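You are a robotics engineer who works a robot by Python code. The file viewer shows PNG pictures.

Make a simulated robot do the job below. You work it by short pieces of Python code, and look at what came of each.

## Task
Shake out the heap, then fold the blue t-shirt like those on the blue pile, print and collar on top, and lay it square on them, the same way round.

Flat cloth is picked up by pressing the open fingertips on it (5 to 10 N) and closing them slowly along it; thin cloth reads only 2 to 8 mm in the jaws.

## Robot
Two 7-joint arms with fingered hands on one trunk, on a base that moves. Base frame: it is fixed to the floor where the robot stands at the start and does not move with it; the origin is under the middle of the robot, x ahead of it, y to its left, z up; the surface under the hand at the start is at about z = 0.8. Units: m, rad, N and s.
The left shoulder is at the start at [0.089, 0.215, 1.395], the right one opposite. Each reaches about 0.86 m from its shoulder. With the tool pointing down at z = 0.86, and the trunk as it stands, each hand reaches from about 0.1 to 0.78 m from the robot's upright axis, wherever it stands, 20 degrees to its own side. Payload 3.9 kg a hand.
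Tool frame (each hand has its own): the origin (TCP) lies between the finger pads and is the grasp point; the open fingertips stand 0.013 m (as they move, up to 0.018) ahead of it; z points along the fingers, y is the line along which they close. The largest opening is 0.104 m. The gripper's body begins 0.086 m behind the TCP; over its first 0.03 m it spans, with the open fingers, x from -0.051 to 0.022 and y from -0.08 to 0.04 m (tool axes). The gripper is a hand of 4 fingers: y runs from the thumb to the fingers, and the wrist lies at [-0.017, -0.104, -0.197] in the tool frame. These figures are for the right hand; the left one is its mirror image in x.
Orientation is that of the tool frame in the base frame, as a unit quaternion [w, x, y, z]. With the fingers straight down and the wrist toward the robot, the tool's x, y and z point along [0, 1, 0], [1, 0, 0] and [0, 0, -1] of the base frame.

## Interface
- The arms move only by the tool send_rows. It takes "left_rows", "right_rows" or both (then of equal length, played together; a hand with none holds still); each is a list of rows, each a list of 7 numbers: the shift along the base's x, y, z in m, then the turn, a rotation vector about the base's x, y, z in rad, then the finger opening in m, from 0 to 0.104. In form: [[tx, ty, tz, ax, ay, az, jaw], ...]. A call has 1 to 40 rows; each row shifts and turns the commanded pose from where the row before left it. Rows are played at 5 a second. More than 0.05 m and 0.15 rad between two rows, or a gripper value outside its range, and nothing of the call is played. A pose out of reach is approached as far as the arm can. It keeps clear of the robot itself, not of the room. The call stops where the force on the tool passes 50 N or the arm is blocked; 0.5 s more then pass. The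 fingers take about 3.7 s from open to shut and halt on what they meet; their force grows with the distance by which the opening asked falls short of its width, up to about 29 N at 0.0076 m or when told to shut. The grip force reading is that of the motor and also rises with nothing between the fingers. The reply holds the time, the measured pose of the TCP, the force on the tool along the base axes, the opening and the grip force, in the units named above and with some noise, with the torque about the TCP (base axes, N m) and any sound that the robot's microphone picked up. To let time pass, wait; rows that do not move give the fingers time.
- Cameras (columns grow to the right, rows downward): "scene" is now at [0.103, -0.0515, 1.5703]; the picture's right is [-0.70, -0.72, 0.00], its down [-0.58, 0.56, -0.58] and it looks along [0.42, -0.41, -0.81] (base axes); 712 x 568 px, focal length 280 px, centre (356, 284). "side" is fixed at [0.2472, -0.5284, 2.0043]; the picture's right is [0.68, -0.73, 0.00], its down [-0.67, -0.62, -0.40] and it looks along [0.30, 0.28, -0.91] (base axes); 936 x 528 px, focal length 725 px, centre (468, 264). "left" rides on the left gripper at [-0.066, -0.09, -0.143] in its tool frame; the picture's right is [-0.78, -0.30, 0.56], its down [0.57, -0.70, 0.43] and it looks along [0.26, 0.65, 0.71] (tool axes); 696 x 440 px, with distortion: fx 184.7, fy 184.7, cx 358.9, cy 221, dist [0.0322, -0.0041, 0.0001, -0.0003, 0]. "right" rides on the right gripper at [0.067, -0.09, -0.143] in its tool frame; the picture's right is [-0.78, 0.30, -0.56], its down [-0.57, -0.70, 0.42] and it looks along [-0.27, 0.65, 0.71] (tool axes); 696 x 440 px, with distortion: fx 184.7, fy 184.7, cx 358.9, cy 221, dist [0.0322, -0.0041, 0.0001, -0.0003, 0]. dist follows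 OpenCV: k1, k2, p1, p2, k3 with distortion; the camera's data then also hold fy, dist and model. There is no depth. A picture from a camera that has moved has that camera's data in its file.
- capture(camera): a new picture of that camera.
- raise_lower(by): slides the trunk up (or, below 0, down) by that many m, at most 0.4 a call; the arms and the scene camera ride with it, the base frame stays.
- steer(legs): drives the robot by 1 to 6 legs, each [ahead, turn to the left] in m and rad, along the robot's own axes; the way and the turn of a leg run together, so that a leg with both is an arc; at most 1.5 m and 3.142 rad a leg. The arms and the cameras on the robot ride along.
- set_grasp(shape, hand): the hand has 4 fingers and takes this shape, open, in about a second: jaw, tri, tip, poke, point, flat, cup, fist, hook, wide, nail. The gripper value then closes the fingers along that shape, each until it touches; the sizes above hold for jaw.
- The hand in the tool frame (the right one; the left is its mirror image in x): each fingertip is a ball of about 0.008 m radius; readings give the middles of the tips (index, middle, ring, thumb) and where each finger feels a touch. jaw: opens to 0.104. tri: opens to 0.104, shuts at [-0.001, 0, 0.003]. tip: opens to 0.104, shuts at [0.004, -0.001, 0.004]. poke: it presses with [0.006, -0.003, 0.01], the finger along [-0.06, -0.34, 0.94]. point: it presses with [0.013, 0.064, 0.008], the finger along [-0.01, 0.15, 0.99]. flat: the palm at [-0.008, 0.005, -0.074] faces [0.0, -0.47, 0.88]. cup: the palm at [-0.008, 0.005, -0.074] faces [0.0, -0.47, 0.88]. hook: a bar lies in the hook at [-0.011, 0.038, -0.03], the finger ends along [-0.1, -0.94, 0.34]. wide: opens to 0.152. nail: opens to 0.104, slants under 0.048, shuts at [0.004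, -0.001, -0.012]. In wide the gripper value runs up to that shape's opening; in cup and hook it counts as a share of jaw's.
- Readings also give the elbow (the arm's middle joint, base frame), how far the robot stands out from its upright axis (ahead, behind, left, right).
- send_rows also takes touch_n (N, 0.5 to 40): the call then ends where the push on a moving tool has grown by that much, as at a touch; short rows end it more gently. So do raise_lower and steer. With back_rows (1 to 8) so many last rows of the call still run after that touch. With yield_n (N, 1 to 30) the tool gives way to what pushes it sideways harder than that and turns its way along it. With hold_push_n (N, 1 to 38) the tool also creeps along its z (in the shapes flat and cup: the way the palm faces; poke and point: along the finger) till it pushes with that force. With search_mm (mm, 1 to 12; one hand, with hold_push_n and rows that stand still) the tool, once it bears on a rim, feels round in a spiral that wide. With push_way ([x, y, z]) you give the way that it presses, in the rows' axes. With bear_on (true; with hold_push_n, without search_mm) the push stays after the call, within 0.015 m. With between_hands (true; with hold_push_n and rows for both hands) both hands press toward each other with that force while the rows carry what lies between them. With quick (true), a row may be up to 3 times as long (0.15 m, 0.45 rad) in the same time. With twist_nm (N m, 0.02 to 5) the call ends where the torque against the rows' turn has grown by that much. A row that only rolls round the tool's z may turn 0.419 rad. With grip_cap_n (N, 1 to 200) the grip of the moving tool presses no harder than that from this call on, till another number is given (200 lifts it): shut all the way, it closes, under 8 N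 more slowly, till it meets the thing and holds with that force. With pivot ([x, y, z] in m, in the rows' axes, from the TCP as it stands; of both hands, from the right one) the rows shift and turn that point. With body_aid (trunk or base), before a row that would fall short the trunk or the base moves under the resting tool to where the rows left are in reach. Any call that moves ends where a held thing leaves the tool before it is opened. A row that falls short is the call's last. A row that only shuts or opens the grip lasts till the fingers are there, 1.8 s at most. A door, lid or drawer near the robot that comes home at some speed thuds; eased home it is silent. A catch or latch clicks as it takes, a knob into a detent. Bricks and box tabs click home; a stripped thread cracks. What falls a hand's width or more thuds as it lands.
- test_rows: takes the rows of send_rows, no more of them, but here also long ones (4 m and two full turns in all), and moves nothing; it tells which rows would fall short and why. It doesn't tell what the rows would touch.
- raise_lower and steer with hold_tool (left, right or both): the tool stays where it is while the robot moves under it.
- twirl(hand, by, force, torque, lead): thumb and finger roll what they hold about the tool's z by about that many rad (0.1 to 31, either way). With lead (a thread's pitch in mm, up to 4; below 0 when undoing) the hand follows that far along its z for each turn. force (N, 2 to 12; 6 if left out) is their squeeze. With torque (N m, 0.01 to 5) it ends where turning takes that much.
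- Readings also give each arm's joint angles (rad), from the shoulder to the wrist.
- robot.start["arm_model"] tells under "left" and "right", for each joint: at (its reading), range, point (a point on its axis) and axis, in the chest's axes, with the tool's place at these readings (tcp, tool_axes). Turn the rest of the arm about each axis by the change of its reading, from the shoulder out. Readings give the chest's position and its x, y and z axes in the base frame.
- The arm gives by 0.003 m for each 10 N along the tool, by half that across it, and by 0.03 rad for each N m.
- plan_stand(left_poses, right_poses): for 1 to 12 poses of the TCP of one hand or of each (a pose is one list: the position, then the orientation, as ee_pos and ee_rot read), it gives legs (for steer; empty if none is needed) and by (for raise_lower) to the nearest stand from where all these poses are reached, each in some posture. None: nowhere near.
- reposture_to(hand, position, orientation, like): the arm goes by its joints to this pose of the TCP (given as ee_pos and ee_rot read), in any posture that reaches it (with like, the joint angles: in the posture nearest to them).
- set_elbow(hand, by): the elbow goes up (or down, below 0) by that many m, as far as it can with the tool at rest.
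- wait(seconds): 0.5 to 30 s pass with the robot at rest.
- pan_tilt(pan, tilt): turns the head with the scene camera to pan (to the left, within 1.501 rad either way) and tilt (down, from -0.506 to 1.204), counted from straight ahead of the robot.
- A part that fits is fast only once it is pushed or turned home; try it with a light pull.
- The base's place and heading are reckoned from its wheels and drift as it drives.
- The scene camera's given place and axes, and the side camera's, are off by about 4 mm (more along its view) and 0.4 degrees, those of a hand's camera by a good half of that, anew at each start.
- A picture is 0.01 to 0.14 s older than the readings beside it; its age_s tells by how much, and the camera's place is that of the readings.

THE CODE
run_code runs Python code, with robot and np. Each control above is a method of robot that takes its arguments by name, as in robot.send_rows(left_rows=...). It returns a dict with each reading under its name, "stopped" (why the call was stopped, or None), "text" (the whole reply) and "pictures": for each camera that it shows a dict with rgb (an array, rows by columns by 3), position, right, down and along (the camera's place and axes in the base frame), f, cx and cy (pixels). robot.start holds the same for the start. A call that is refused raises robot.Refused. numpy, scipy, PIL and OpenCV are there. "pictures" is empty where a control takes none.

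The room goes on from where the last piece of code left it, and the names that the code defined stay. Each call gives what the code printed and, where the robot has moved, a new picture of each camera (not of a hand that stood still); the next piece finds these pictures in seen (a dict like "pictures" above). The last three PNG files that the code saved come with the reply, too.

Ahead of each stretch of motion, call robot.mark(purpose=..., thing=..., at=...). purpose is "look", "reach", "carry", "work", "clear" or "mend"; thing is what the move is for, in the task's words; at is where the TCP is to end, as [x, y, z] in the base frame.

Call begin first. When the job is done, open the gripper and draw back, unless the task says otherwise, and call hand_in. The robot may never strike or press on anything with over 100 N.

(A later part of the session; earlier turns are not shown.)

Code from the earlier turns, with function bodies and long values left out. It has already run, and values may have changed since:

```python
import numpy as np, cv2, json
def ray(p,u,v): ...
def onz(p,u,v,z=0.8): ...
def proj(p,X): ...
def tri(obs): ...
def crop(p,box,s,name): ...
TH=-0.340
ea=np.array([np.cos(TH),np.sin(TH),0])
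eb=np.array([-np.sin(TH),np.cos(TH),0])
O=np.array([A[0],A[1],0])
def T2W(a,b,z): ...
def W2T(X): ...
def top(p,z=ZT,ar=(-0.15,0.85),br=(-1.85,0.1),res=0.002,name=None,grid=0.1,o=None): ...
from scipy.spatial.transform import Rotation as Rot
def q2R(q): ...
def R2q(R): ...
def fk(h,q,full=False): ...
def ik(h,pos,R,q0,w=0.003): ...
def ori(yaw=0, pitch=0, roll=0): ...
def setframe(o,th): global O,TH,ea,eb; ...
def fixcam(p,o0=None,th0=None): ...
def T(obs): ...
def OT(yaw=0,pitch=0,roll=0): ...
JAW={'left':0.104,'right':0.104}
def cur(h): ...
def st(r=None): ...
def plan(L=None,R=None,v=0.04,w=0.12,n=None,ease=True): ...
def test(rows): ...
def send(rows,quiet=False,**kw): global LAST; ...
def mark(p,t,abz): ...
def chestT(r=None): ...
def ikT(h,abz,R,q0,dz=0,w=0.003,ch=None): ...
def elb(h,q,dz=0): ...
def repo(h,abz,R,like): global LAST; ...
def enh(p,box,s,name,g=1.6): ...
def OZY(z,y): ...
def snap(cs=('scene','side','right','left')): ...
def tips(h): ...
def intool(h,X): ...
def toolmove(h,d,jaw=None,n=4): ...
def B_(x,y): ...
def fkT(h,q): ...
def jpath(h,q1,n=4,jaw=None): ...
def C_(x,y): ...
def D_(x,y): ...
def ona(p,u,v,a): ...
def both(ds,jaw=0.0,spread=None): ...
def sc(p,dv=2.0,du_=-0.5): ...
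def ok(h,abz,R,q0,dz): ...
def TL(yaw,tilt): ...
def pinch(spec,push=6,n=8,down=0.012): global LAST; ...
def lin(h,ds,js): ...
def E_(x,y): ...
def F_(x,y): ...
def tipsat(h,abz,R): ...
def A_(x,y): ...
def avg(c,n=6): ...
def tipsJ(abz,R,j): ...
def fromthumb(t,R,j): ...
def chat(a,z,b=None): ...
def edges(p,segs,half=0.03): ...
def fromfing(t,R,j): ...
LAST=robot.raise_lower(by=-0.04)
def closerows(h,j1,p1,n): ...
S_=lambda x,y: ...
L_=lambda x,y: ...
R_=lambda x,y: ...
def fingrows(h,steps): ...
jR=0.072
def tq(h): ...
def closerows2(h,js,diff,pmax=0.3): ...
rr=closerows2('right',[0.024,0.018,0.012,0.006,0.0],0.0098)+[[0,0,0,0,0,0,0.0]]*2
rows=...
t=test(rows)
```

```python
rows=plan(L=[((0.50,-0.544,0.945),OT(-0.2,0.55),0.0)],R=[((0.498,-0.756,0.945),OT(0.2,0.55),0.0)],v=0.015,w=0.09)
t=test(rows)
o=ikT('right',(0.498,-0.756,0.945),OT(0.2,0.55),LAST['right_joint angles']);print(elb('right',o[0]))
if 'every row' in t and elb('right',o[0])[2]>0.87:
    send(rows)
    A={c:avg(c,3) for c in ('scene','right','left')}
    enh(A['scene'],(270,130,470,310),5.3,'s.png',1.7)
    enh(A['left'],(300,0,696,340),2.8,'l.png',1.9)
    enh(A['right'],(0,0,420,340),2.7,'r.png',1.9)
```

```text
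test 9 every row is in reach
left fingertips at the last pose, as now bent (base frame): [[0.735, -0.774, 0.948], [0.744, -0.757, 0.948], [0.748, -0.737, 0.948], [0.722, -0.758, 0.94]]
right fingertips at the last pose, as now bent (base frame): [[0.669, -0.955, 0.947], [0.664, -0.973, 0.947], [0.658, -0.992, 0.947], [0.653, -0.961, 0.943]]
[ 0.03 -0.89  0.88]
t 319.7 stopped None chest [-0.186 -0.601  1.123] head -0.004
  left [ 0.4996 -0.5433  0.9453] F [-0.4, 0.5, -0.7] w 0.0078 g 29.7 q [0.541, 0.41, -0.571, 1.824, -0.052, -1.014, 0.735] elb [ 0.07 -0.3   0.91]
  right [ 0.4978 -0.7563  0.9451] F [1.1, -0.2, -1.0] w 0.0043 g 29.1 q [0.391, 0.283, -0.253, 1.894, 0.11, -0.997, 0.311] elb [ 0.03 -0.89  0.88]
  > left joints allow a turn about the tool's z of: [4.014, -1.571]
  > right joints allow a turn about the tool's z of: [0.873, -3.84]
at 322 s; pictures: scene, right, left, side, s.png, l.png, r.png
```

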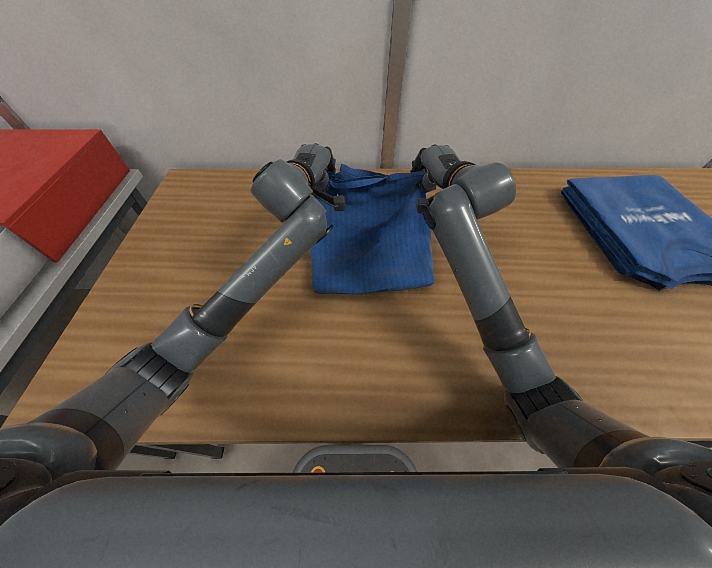

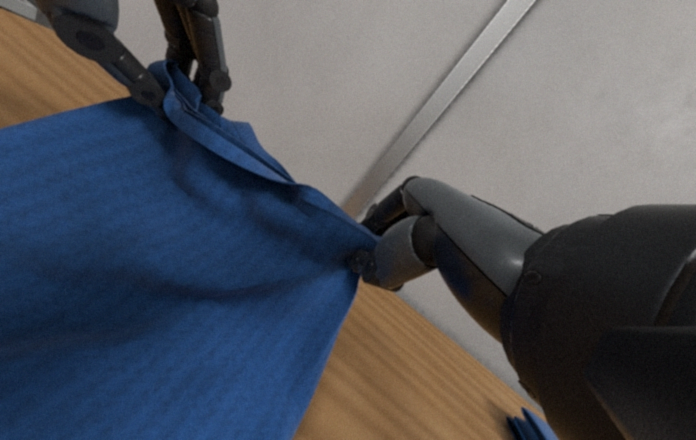

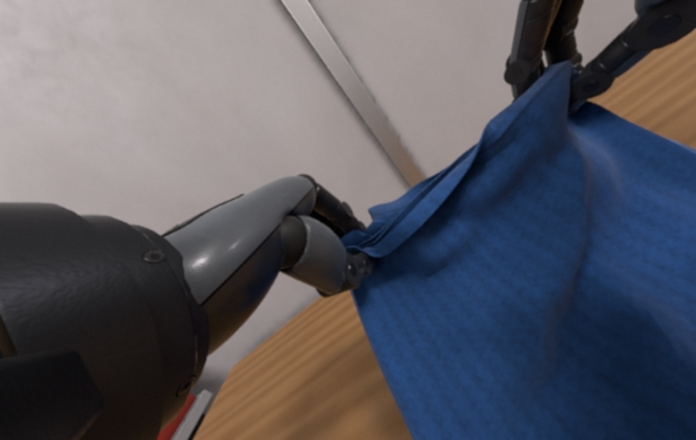

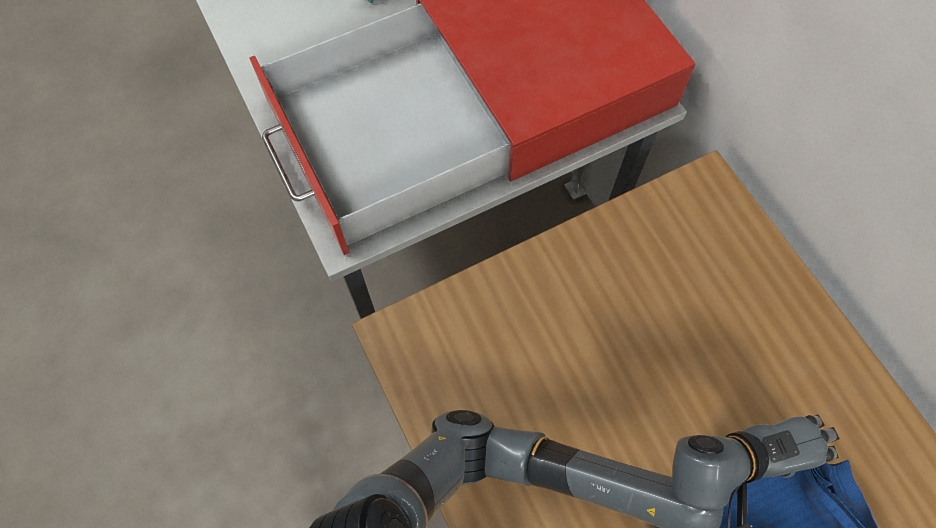

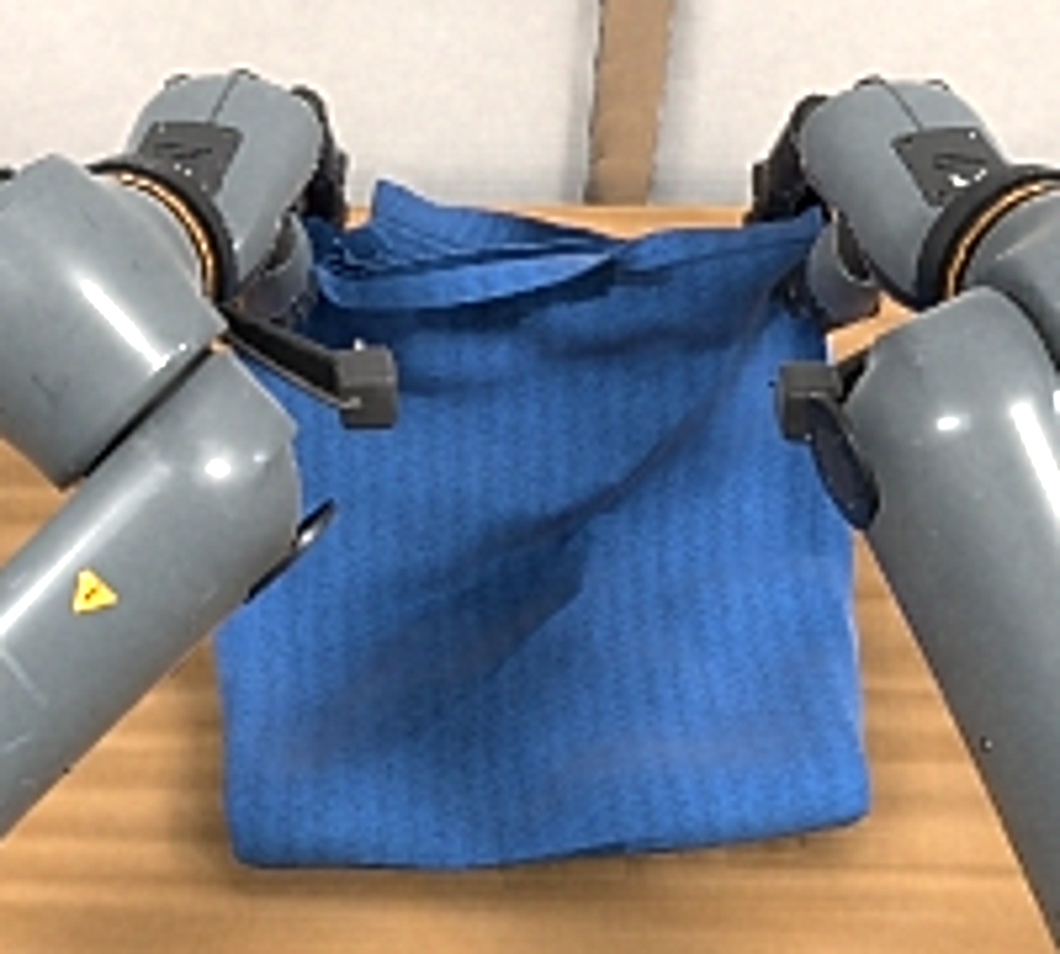

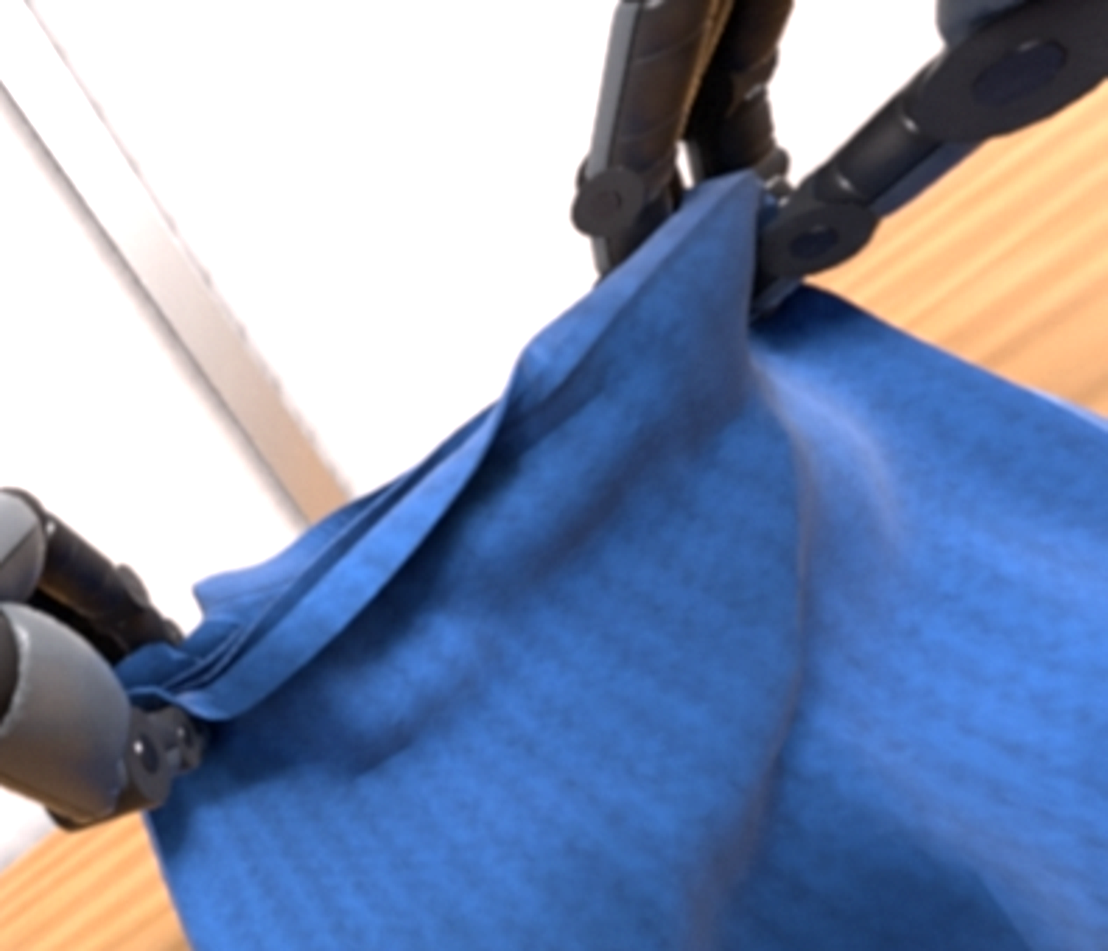

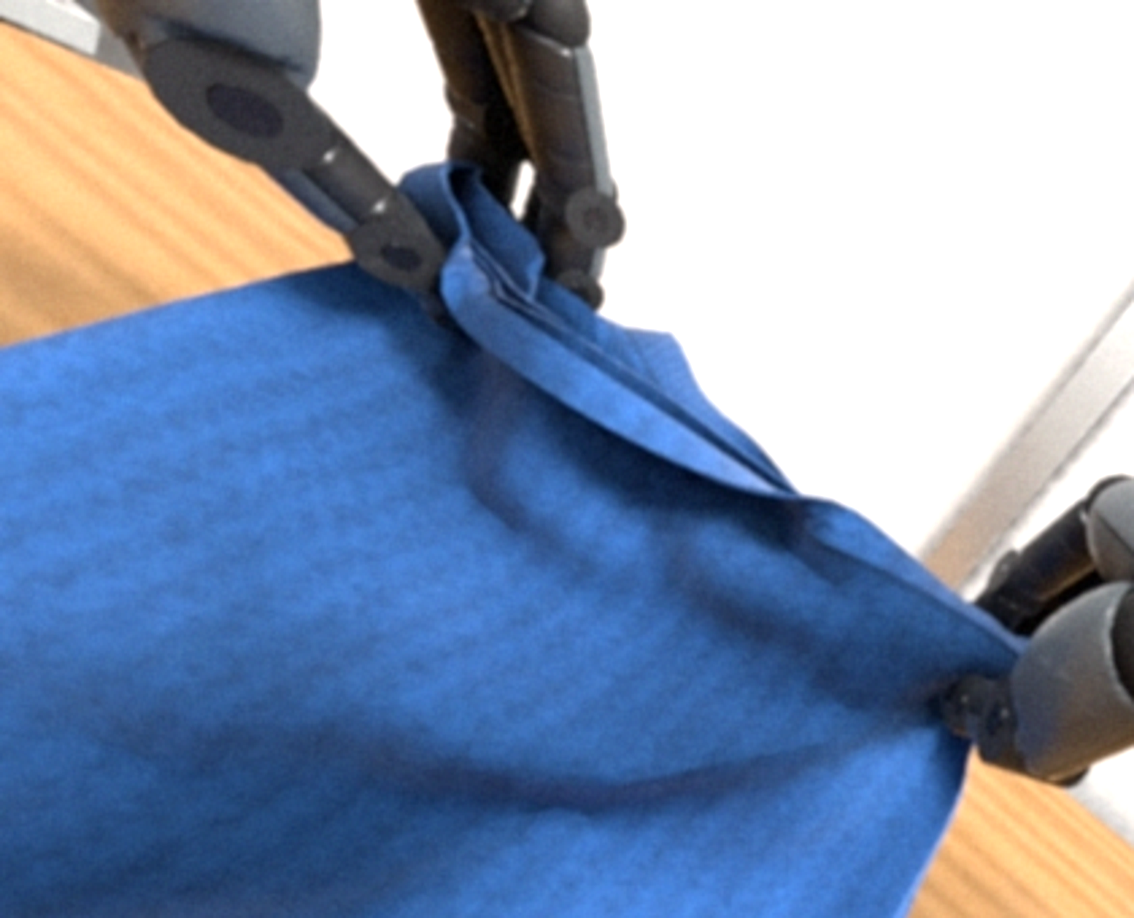

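```python
s=sc(A['scene']);l=A['left'];r=A['right'];sd=fixcam(avg('side',3))
S_=lambda x,y:(s,270+x/5.3,130+y/5.3);L_=lambda x,y:(l,300+x/2.8,y/2.8);R_=lambda x,y:(r,x/2.7,y/2.7)
print('Lneck',T([S_(380,180),L_(193,588),R_(670,334)]),T([S_(380,180),(sd,849,461)]))
enh(sd,(740,420,936,528),5.5,'sd.png',1.8)
# collar edge: intersect scene rays with the side-camera curve
side_curve=np.array([(849,461),(852,475),(858,490),(865,505),(872,520)],float)
sc_curve=np.array([(380,180),(410,195),(440,205),(480,209),(520,217),(560,226),(600,235),(630,242)],float)
from scipy.interpolate import interp1d
f=interp1d(np.arange(len(sc_curve)),sc_curve,axis=0)
for u,v in side_curve:
    best=None
    for t in np.linspace(0,len(sc_curve)-1,140):
        X,e=tri([S_(*f(t)),(sd,u,v)]);err=np.abs(e).sum()
        if best is None or err<best[0]:best=(err,t,X)
    print((u,v),round(best[1],1),round(best[0],1),np.round(W2T(best[2]),3))
enh(A['scene'],(320,150,440,210),9,'s.png',1.9)
```

```text
Lneck (array([ 0.538, -0.579,  0.968]), [array([ 1. , -1.3]), array([-0.9,  0.4]), array([-3.1,  0.9])]) (array([ 0.53 , -0.574,  0.968]), [array([-1.3,  0.3]), array([1.8, 1.7])])
(np.float64(849.0), np.float64(461.0)) 0.0 5.1 [ 0.53  -0.574  0.968]
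(np.float64(852.0), np.float64(475.0)) 0.9 0.1 [ 0.52  -0.588  0.969]
(np.float64(858.0), np.float64(490.0)) 2.3 0.0 [ 0.517 -0.608  0.965]
(np.float64(865.0), np.float64(505.0)) 3.5 0.3 [ 0.513 -0.628  0.964]
(np.float64(872.0), np.float64(520.0)) 4.7 0.2 [ 0.51  -0.648  0.962]
at 322 s; pictures: sd.png, s.png
```

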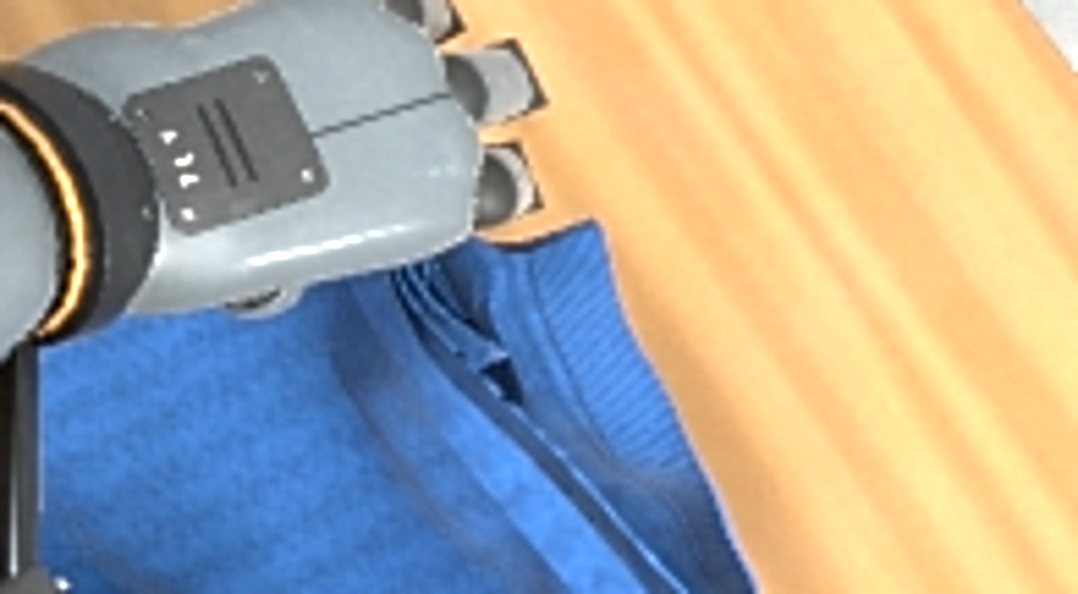

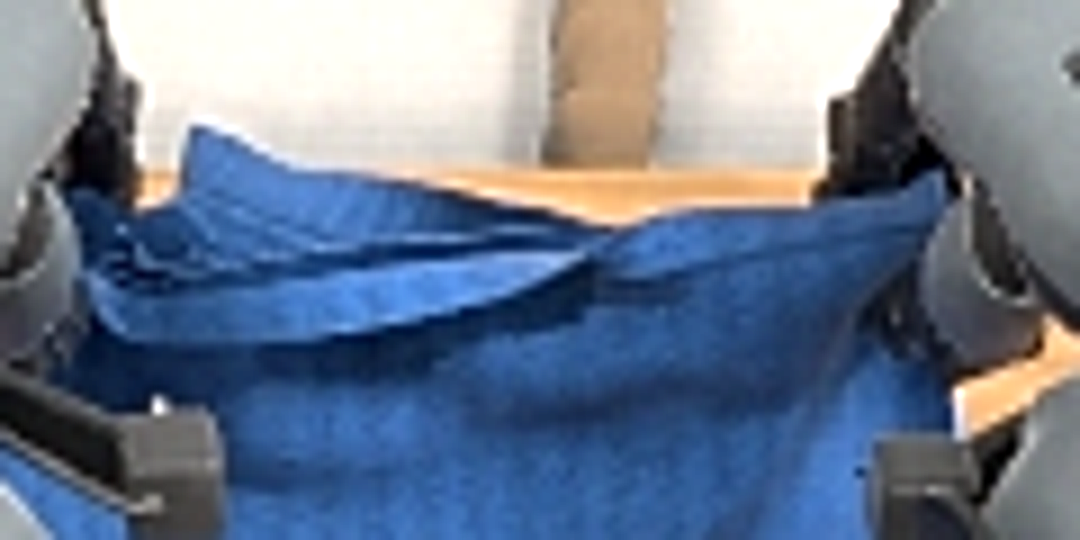

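```python
LAST=robot.raise_lower(by=0.22,hold_tool='both');st()
A={c:avg(c,4) for c in ('scene','right','left')}
enh(A['scene'],(290,190,450,330),6.6,'s.png',1.8)
enh(A['scene'],(350,210,430,270),13,'s2.png',1.9)
```

```text
t 325.7 stopped None chest [-0.186 -0.601  1.343] head -0.004
  left [ 0.4997 -0.5429  0.9439] F [-0.2, 0.5, -0.3] w 0.0078 g 28.9 q [0.304, 0.199, -0.564, 1.3, -0.59, -0.438, 1.016] elb [ 0.   -0.34  1.08]
  right [ 0.4976 -0.7564  0.9446] F [1.2, 0.0, -0.9] w 0.0043 g 28.9 q [0.194, 0.147, -0.295, 1.443, -0.087, -0.398, 0.312] elb [-0.03 -0.86  1.07]
at 329 s; pictures: scene, side, s.png, s2.png
```

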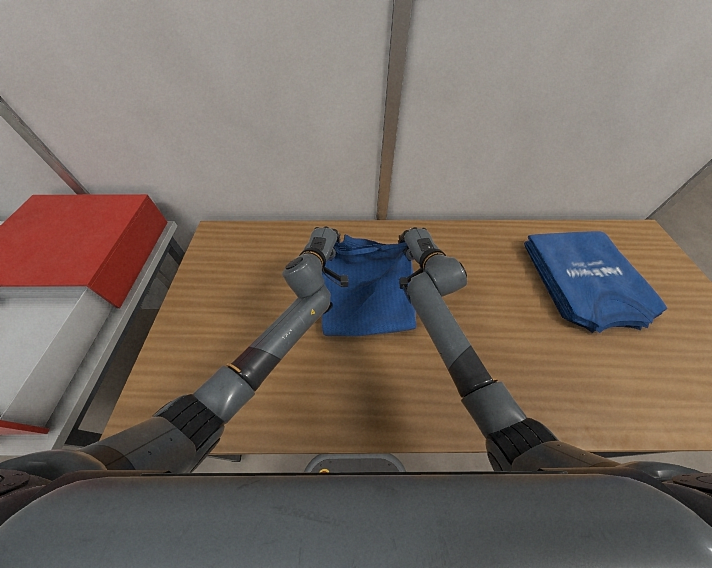

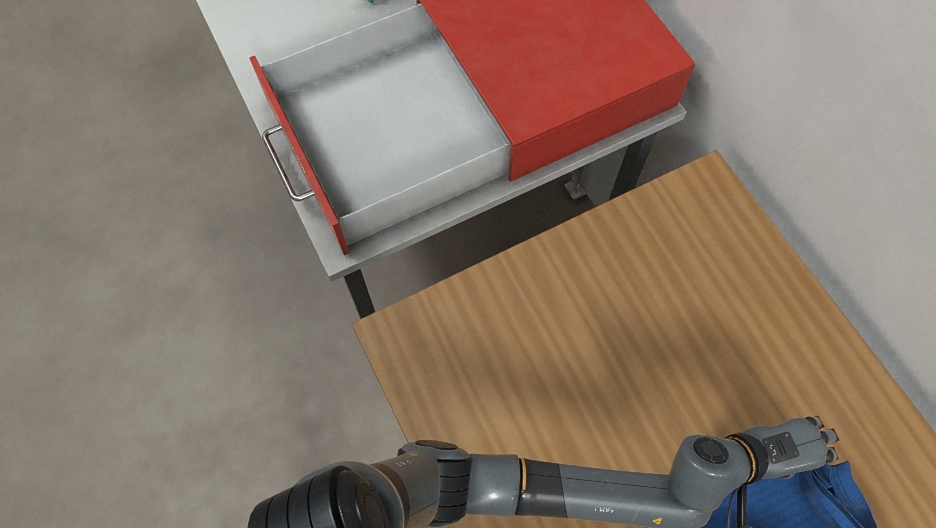

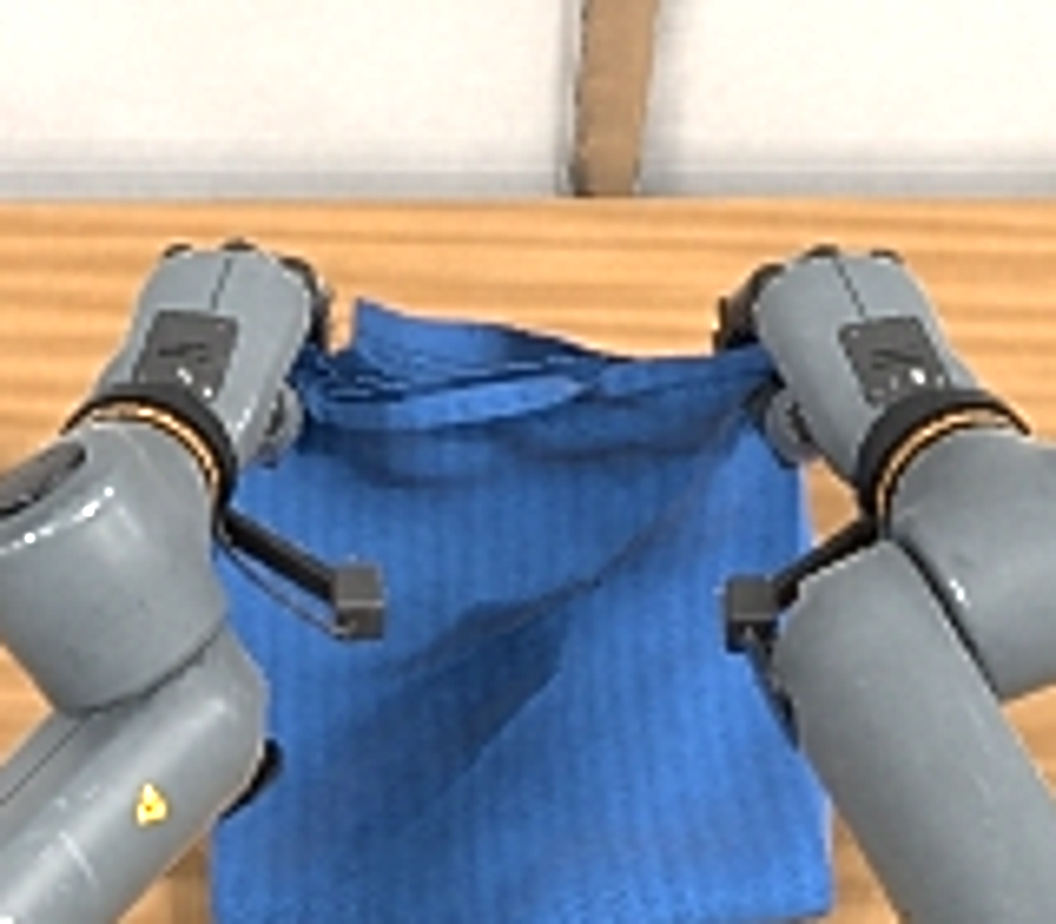

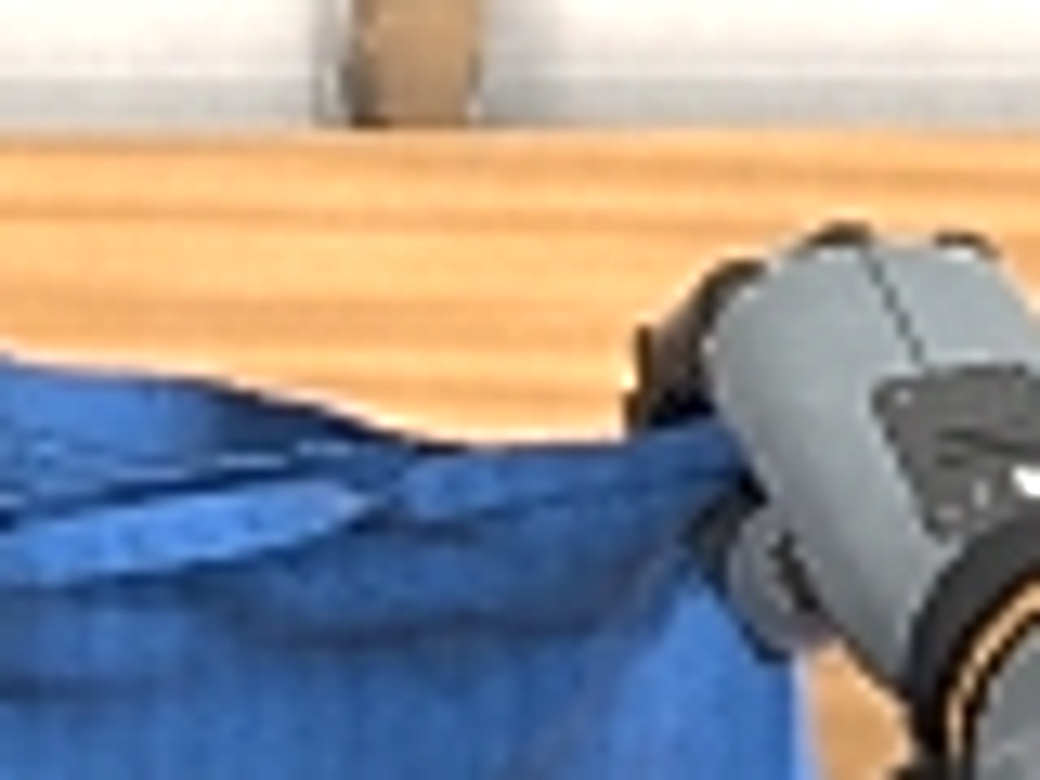

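```python
st()
A={c:avg(c,4) for c in ('scene','right','left')}
s=sc(A['scene']);so=dict(s);so['position']=np.array(s['position'])-[0,0,0.22]
old=np.array([(380,180),(410,195),(440,205),(480,209),(520,217),(560,226),(600,235),(630,242)],float)
f=interp1d(np.arange(len(old)),old,axis=0)
for x,y in [(357,298),(400,315),(450,320),(500,325),(540,335),(580,346),(612,355)]:
    best=None
    for t in np.linspace(0,len(old)-1,140):
        xo,yo=f(t);X,e=tri([(so,270+xo/5.3,130+yo/5.3),(s,290+x/6.6,190+y/6.6)]);err=np.abs(e).sum()
        if best is None or err<best[0]:best=(err,t,X)
    print((x,y),round(best[1],1),round(best[0],1),np.round(W2T(best[2]),3))
enh(A['left'],(440,30,696,230),4.2,'l.png',2.0)
enh(A['right'],(280,170,440,330),6,'r.png',2.2)
```

```text
t 325.7 stopped None chest [-0.186 -0.601  1.343] head -0.004
  left [ 0.4997 -0.5429  0.9439] F [-0.2, 0.5, -0.3] w 0.0078 g 28.9 q [0.304, 0.199, -0.564, 1.3, -0.59, -0.438, 1.016] elb [ 0.   -0.34  1.08]
  right [ 0.4976 -0.7564  0.9446] F [1.2, 0.0, -0.9] w 0.0043 g 28.9 q [0.194, 0.147, -0.295, 1.443, -0.087, -0.398, 0.312] elb [-0.03 -0.86  1.07]
(357, 298) 0.0 0.7 [ 0.528 -0.576  0.971]
(400, 315) 1.3 0.1 [ 0.523 -0.594  0.966]
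(450, 320) 2.8 0.1 [ 0.527 -0.616  0.959]
(500, 325) 4.1 0.1 [ 0.53  -0.638  0.952]
(540, 335) 5.1 0.0 [ 0.525 -0.656  0.951]
(580, 346) 6.1 0.1 [ 0.518 -0.673  0.95 ]
(612, 355) 7.0 1.5 [ 0.511 -0.685  0.952]
at 335 s; pictures: l.png, r.png
```

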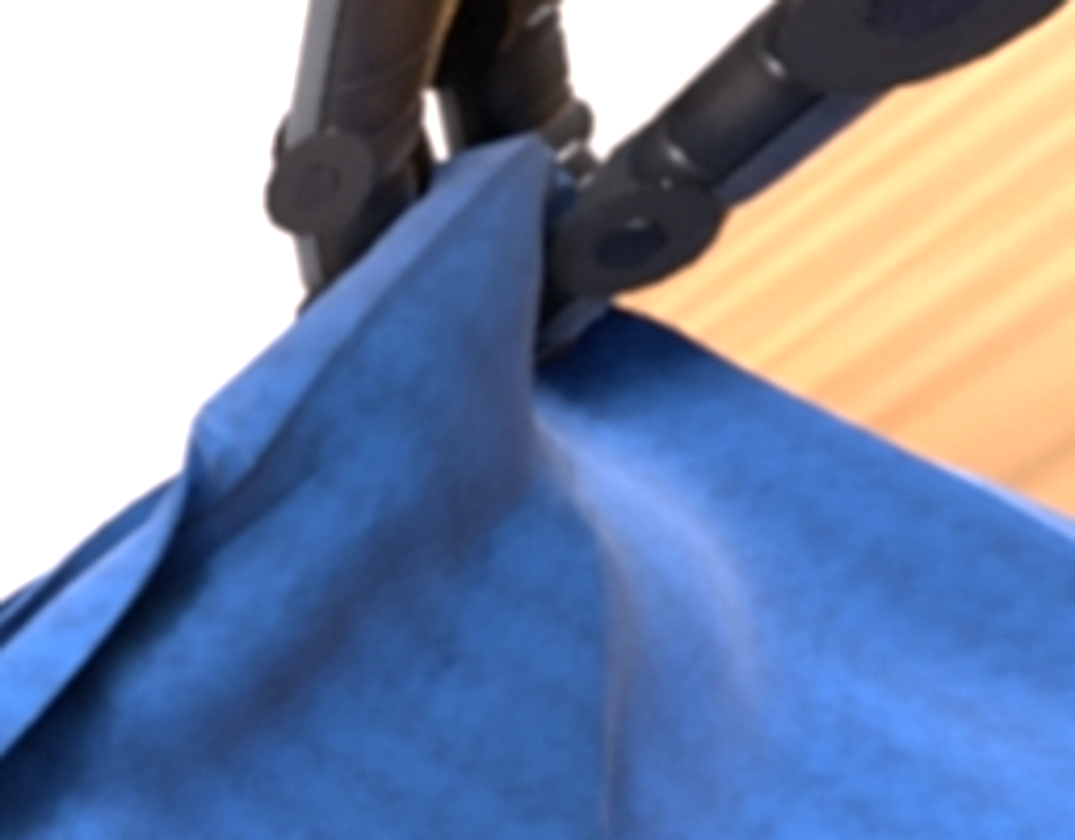

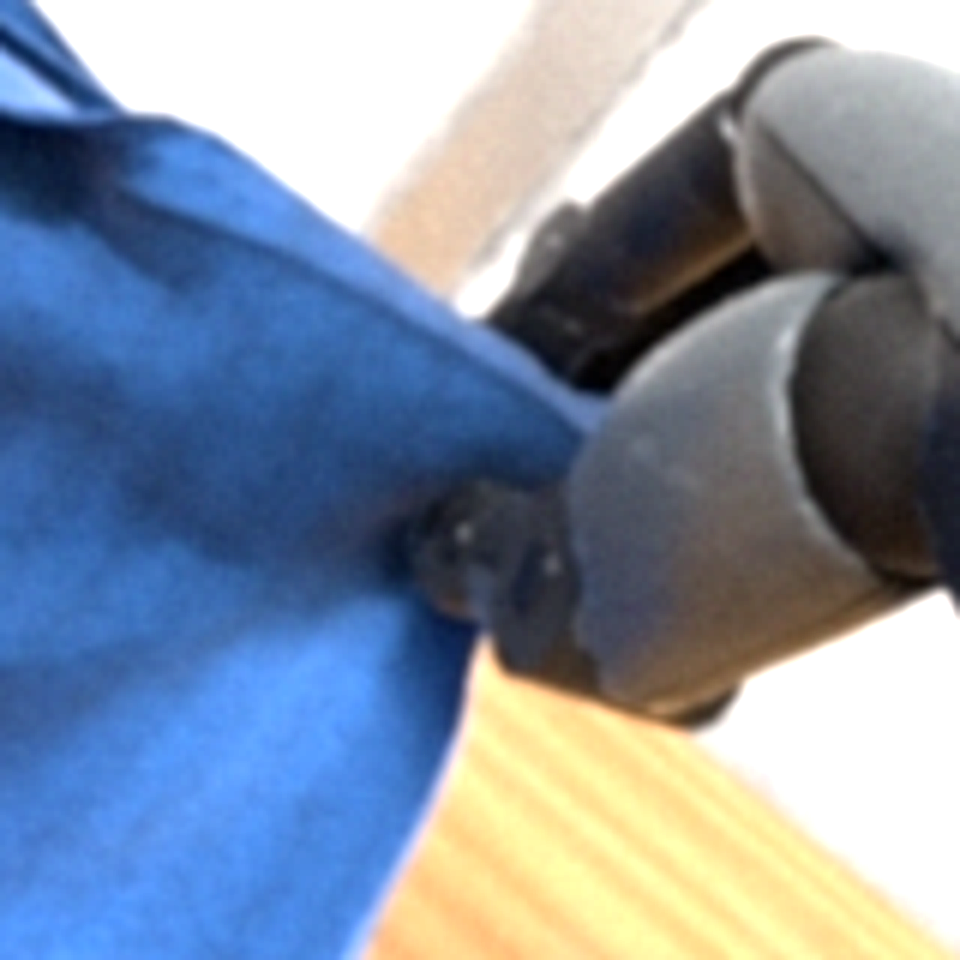

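```python
mark('carry','folded blue t-shirt',(0.37,-0.756,1.20))
pts=[(0.445,1.015,0.55),(0.385,1.068,0.55),(0.37,1.10,0.55)]
rows=plan(L=[((a,-0.543,z),OT(-0.2,p),0.0) for a,z,p in pts],R=[((a,-0.757,z),OT(0.2,p),0.0) for a,z,p in pts],v=0.016)
t=test(rows)
if 'every row' in t:
    send(rows,quiet=True)
    if not LAST['stopped']: LAST=robot.raise_lower(by=0.10)
    st()
    A={c:avg(c,2) for c in ('scene','right','left')}
    enh(A['scene'],(270,190,470,370),5.3,'s.png',1.8)
    enh(A['left'],(280,0,696,440),2.4,'l.png',1.9)
    enh(A['right'],(0,0,440,440),2.4,'r.png',1.9)
```

```text
test 15 every row is in reach
left fingertips at the last pose, as now bent (base frame): [[0.613, -0.732, 1.105], [0.623, -0.716, 1.104], [0.626, -0.696, 1.104], [0.6, -0.716, 1.098]]
right fingertips at the last pose, as now bent (base frame): [[0.548, -0.914, 1.103], [0.544, -0.933, 1.103], [0.536, -0.951, 1.102], [0.533, -0.921, 1.099]]
t 341.1 stopped None chest [-0.185 -0.601  1.443] head -0.004
  left [ 0.3705 -0.5433  1.1997] F [0.0, 0.4, -0.6] w 0.0078 g 28.5 q [0.115, 0.424, -0.674, 2.154, -0.347, -0.997, 0.782] elb [-0.05 -0.28  1.18]
  right [ 0.3709 -0.7565  1.2   ] F [1.1, 0.2, -1.0] w 0.0043 g 29.0 q [-0.068, 0.347, -0.375, 2.246, -0.066, -0.894, 0.38] elb [-0.11 -0.91  1.17]
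at 343 s; pictures: scene, right, left, side, s.png, l.png, r.png
```

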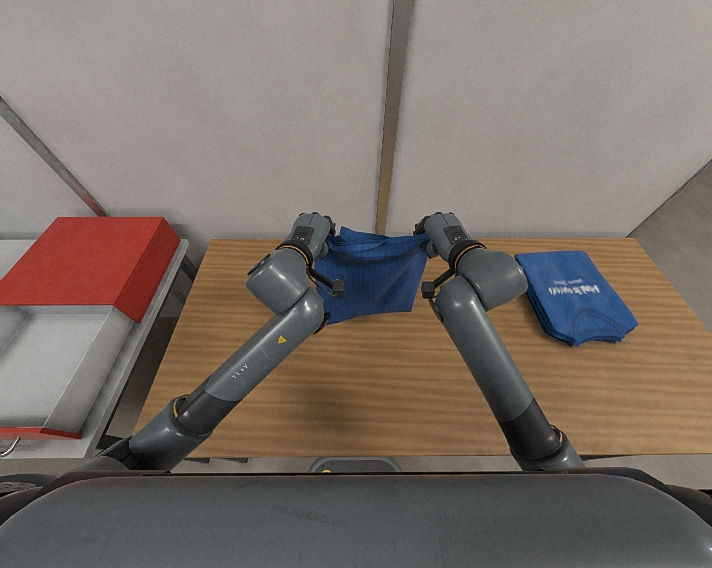

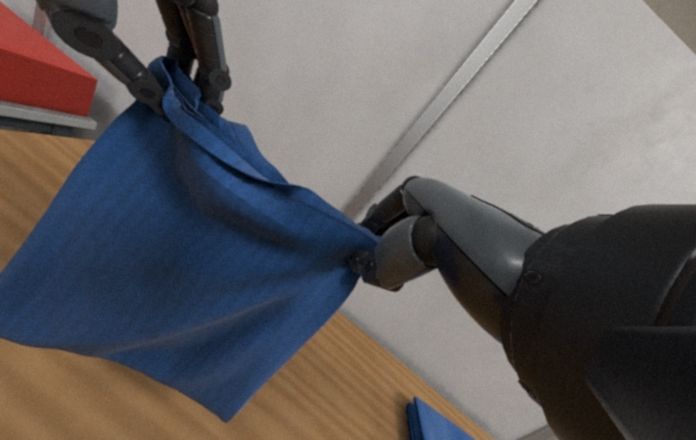

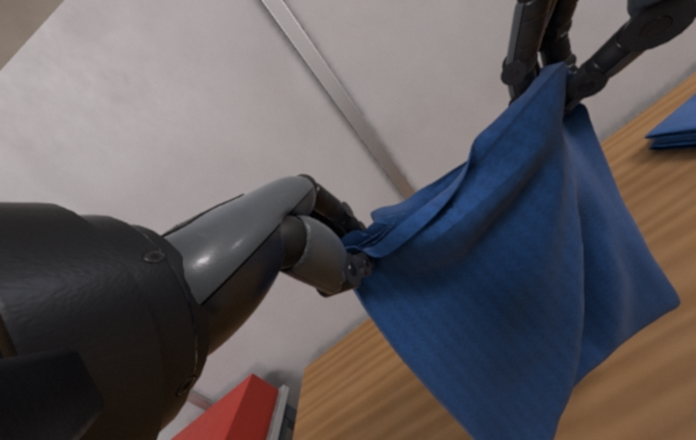

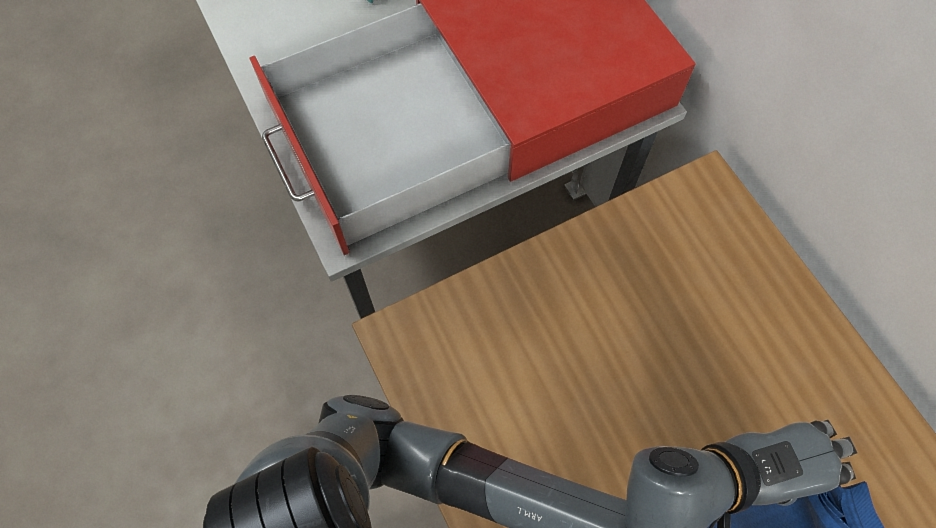

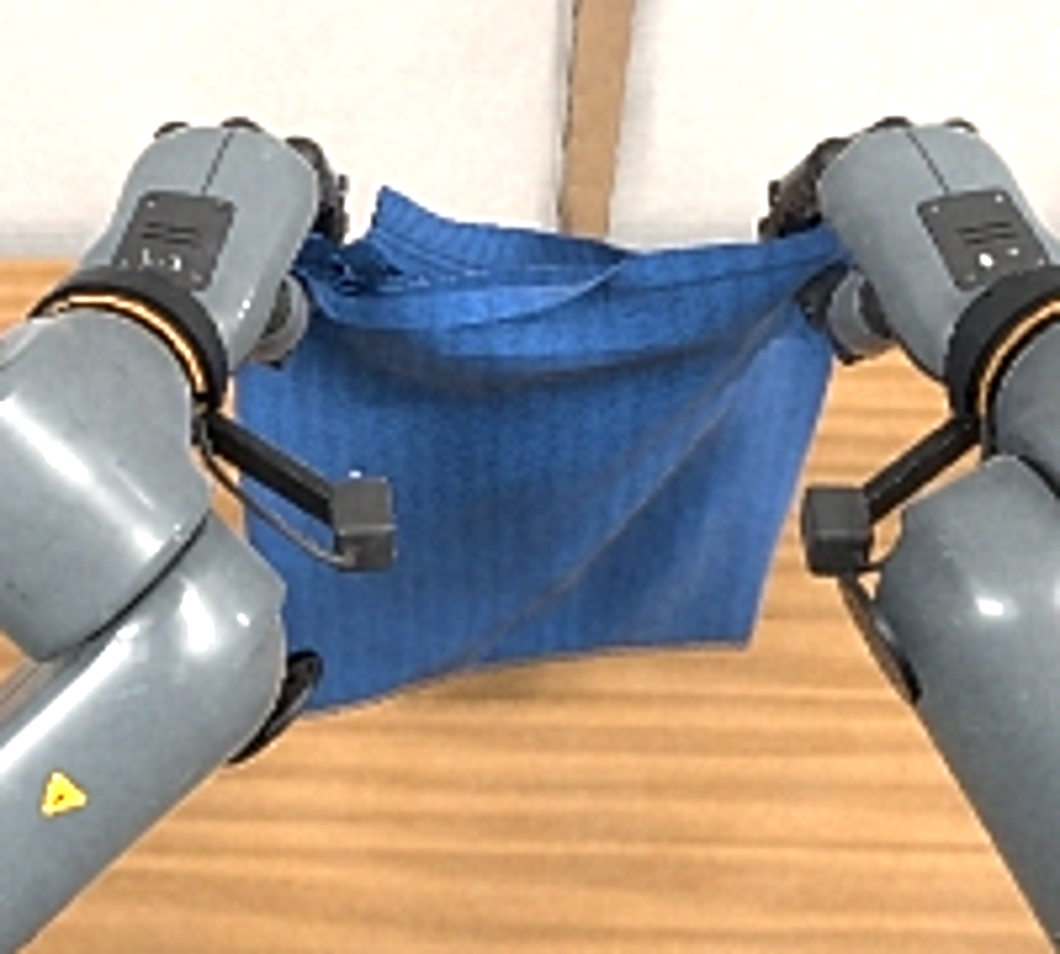

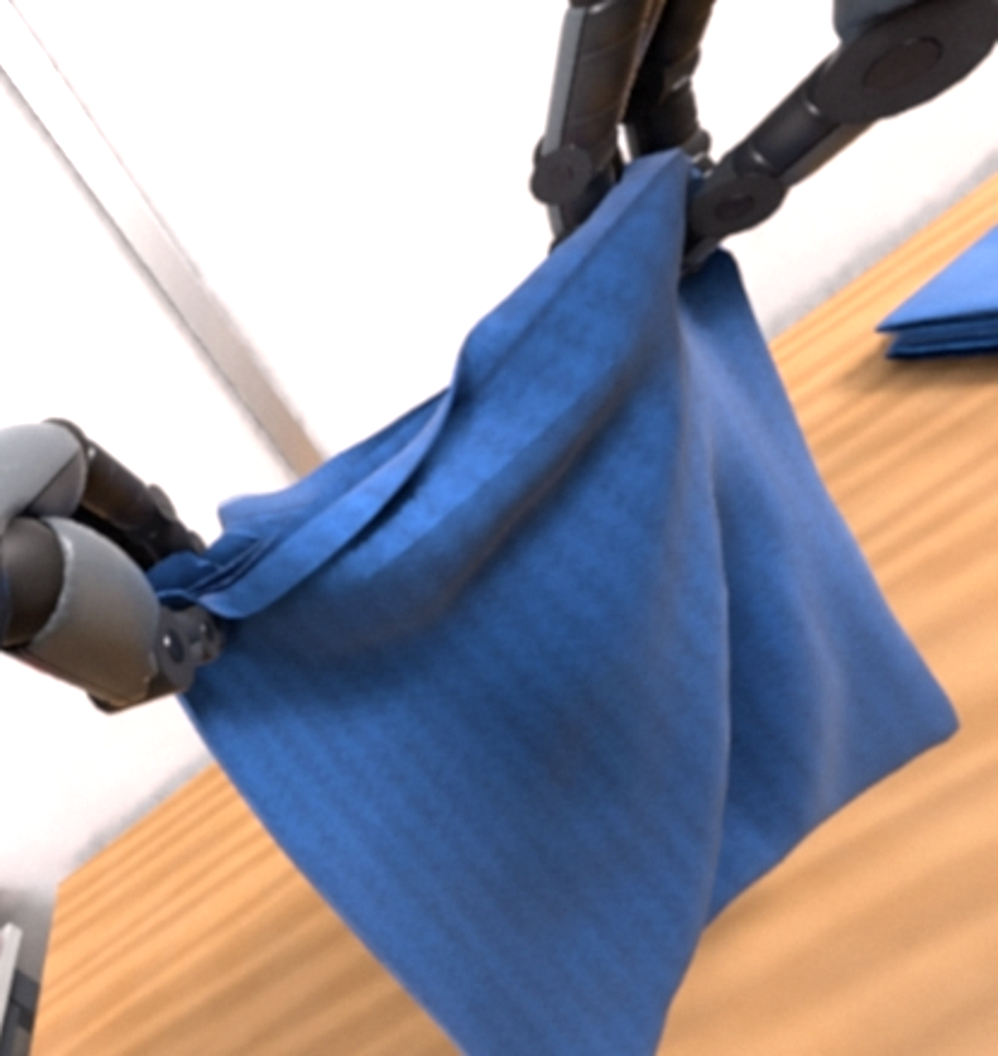

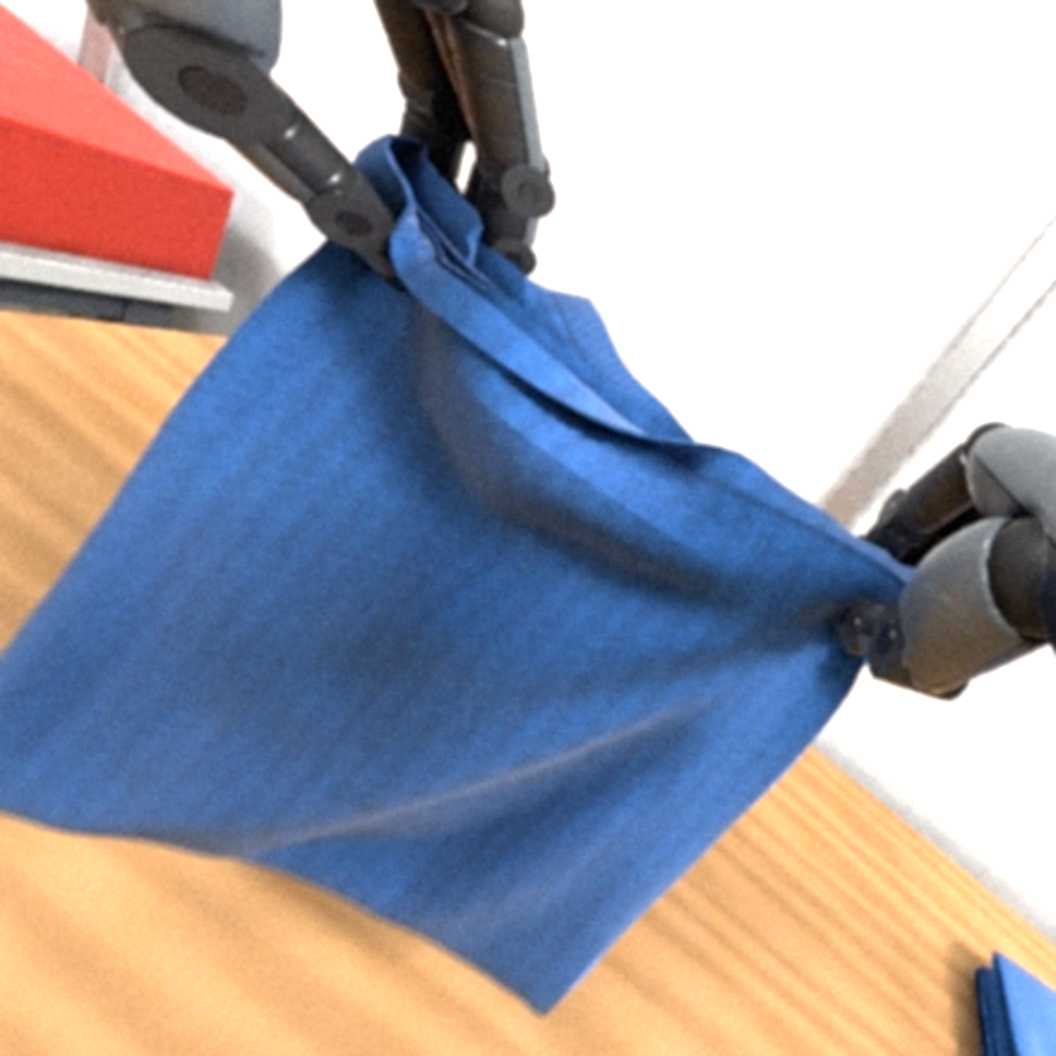

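```python
import inspect
print(O,TH)
st()
```

```text
[ 0.42961448 -0.08420674  0.        ] -0.329
t 341.1 stopped None chest [-0.185 -0.601  1.443] head -0.004
  left [ 0.3705 -0.5433  1.1997] F [0.0, 0.4, -0.6] w 0.0078 g 28.5 q [0.115, 0.424, -0.674, 2.154, -0.347, -0.997, 0.782] elb [-0.05 -0.28  1.18]
  right [ 0.3709 -0.7565  1.2   ] F [1.1, 0.2, -1.0] w 0.0043 g 29.0 q [-0.068, 0.347, -0.375, 2.246, -0.066, -0.894, 0.38] elb [-0.11 -0.91  1.17]
at 343 s; pictures: none, as the robot has not moved
```

```python
S={c:avg(c,3) for c in ('scene','side','left','right')}
enh(S['scene'],(0,0,712,568),1.6,'a.png',1.3)
enh(S['left'],(0,0,696,440),1.6,'b.png',1.3)
enh(S['right'],(0,0,696,440),1.6,'c.png',1.3)
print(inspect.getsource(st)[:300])
```

```text
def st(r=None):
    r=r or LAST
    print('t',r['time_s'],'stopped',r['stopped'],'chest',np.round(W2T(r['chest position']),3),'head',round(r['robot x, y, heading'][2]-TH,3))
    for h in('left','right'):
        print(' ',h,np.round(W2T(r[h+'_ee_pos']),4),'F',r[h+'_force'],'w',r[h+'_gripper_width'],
at 349 s; pictures: a.png, b.png, c.png
```

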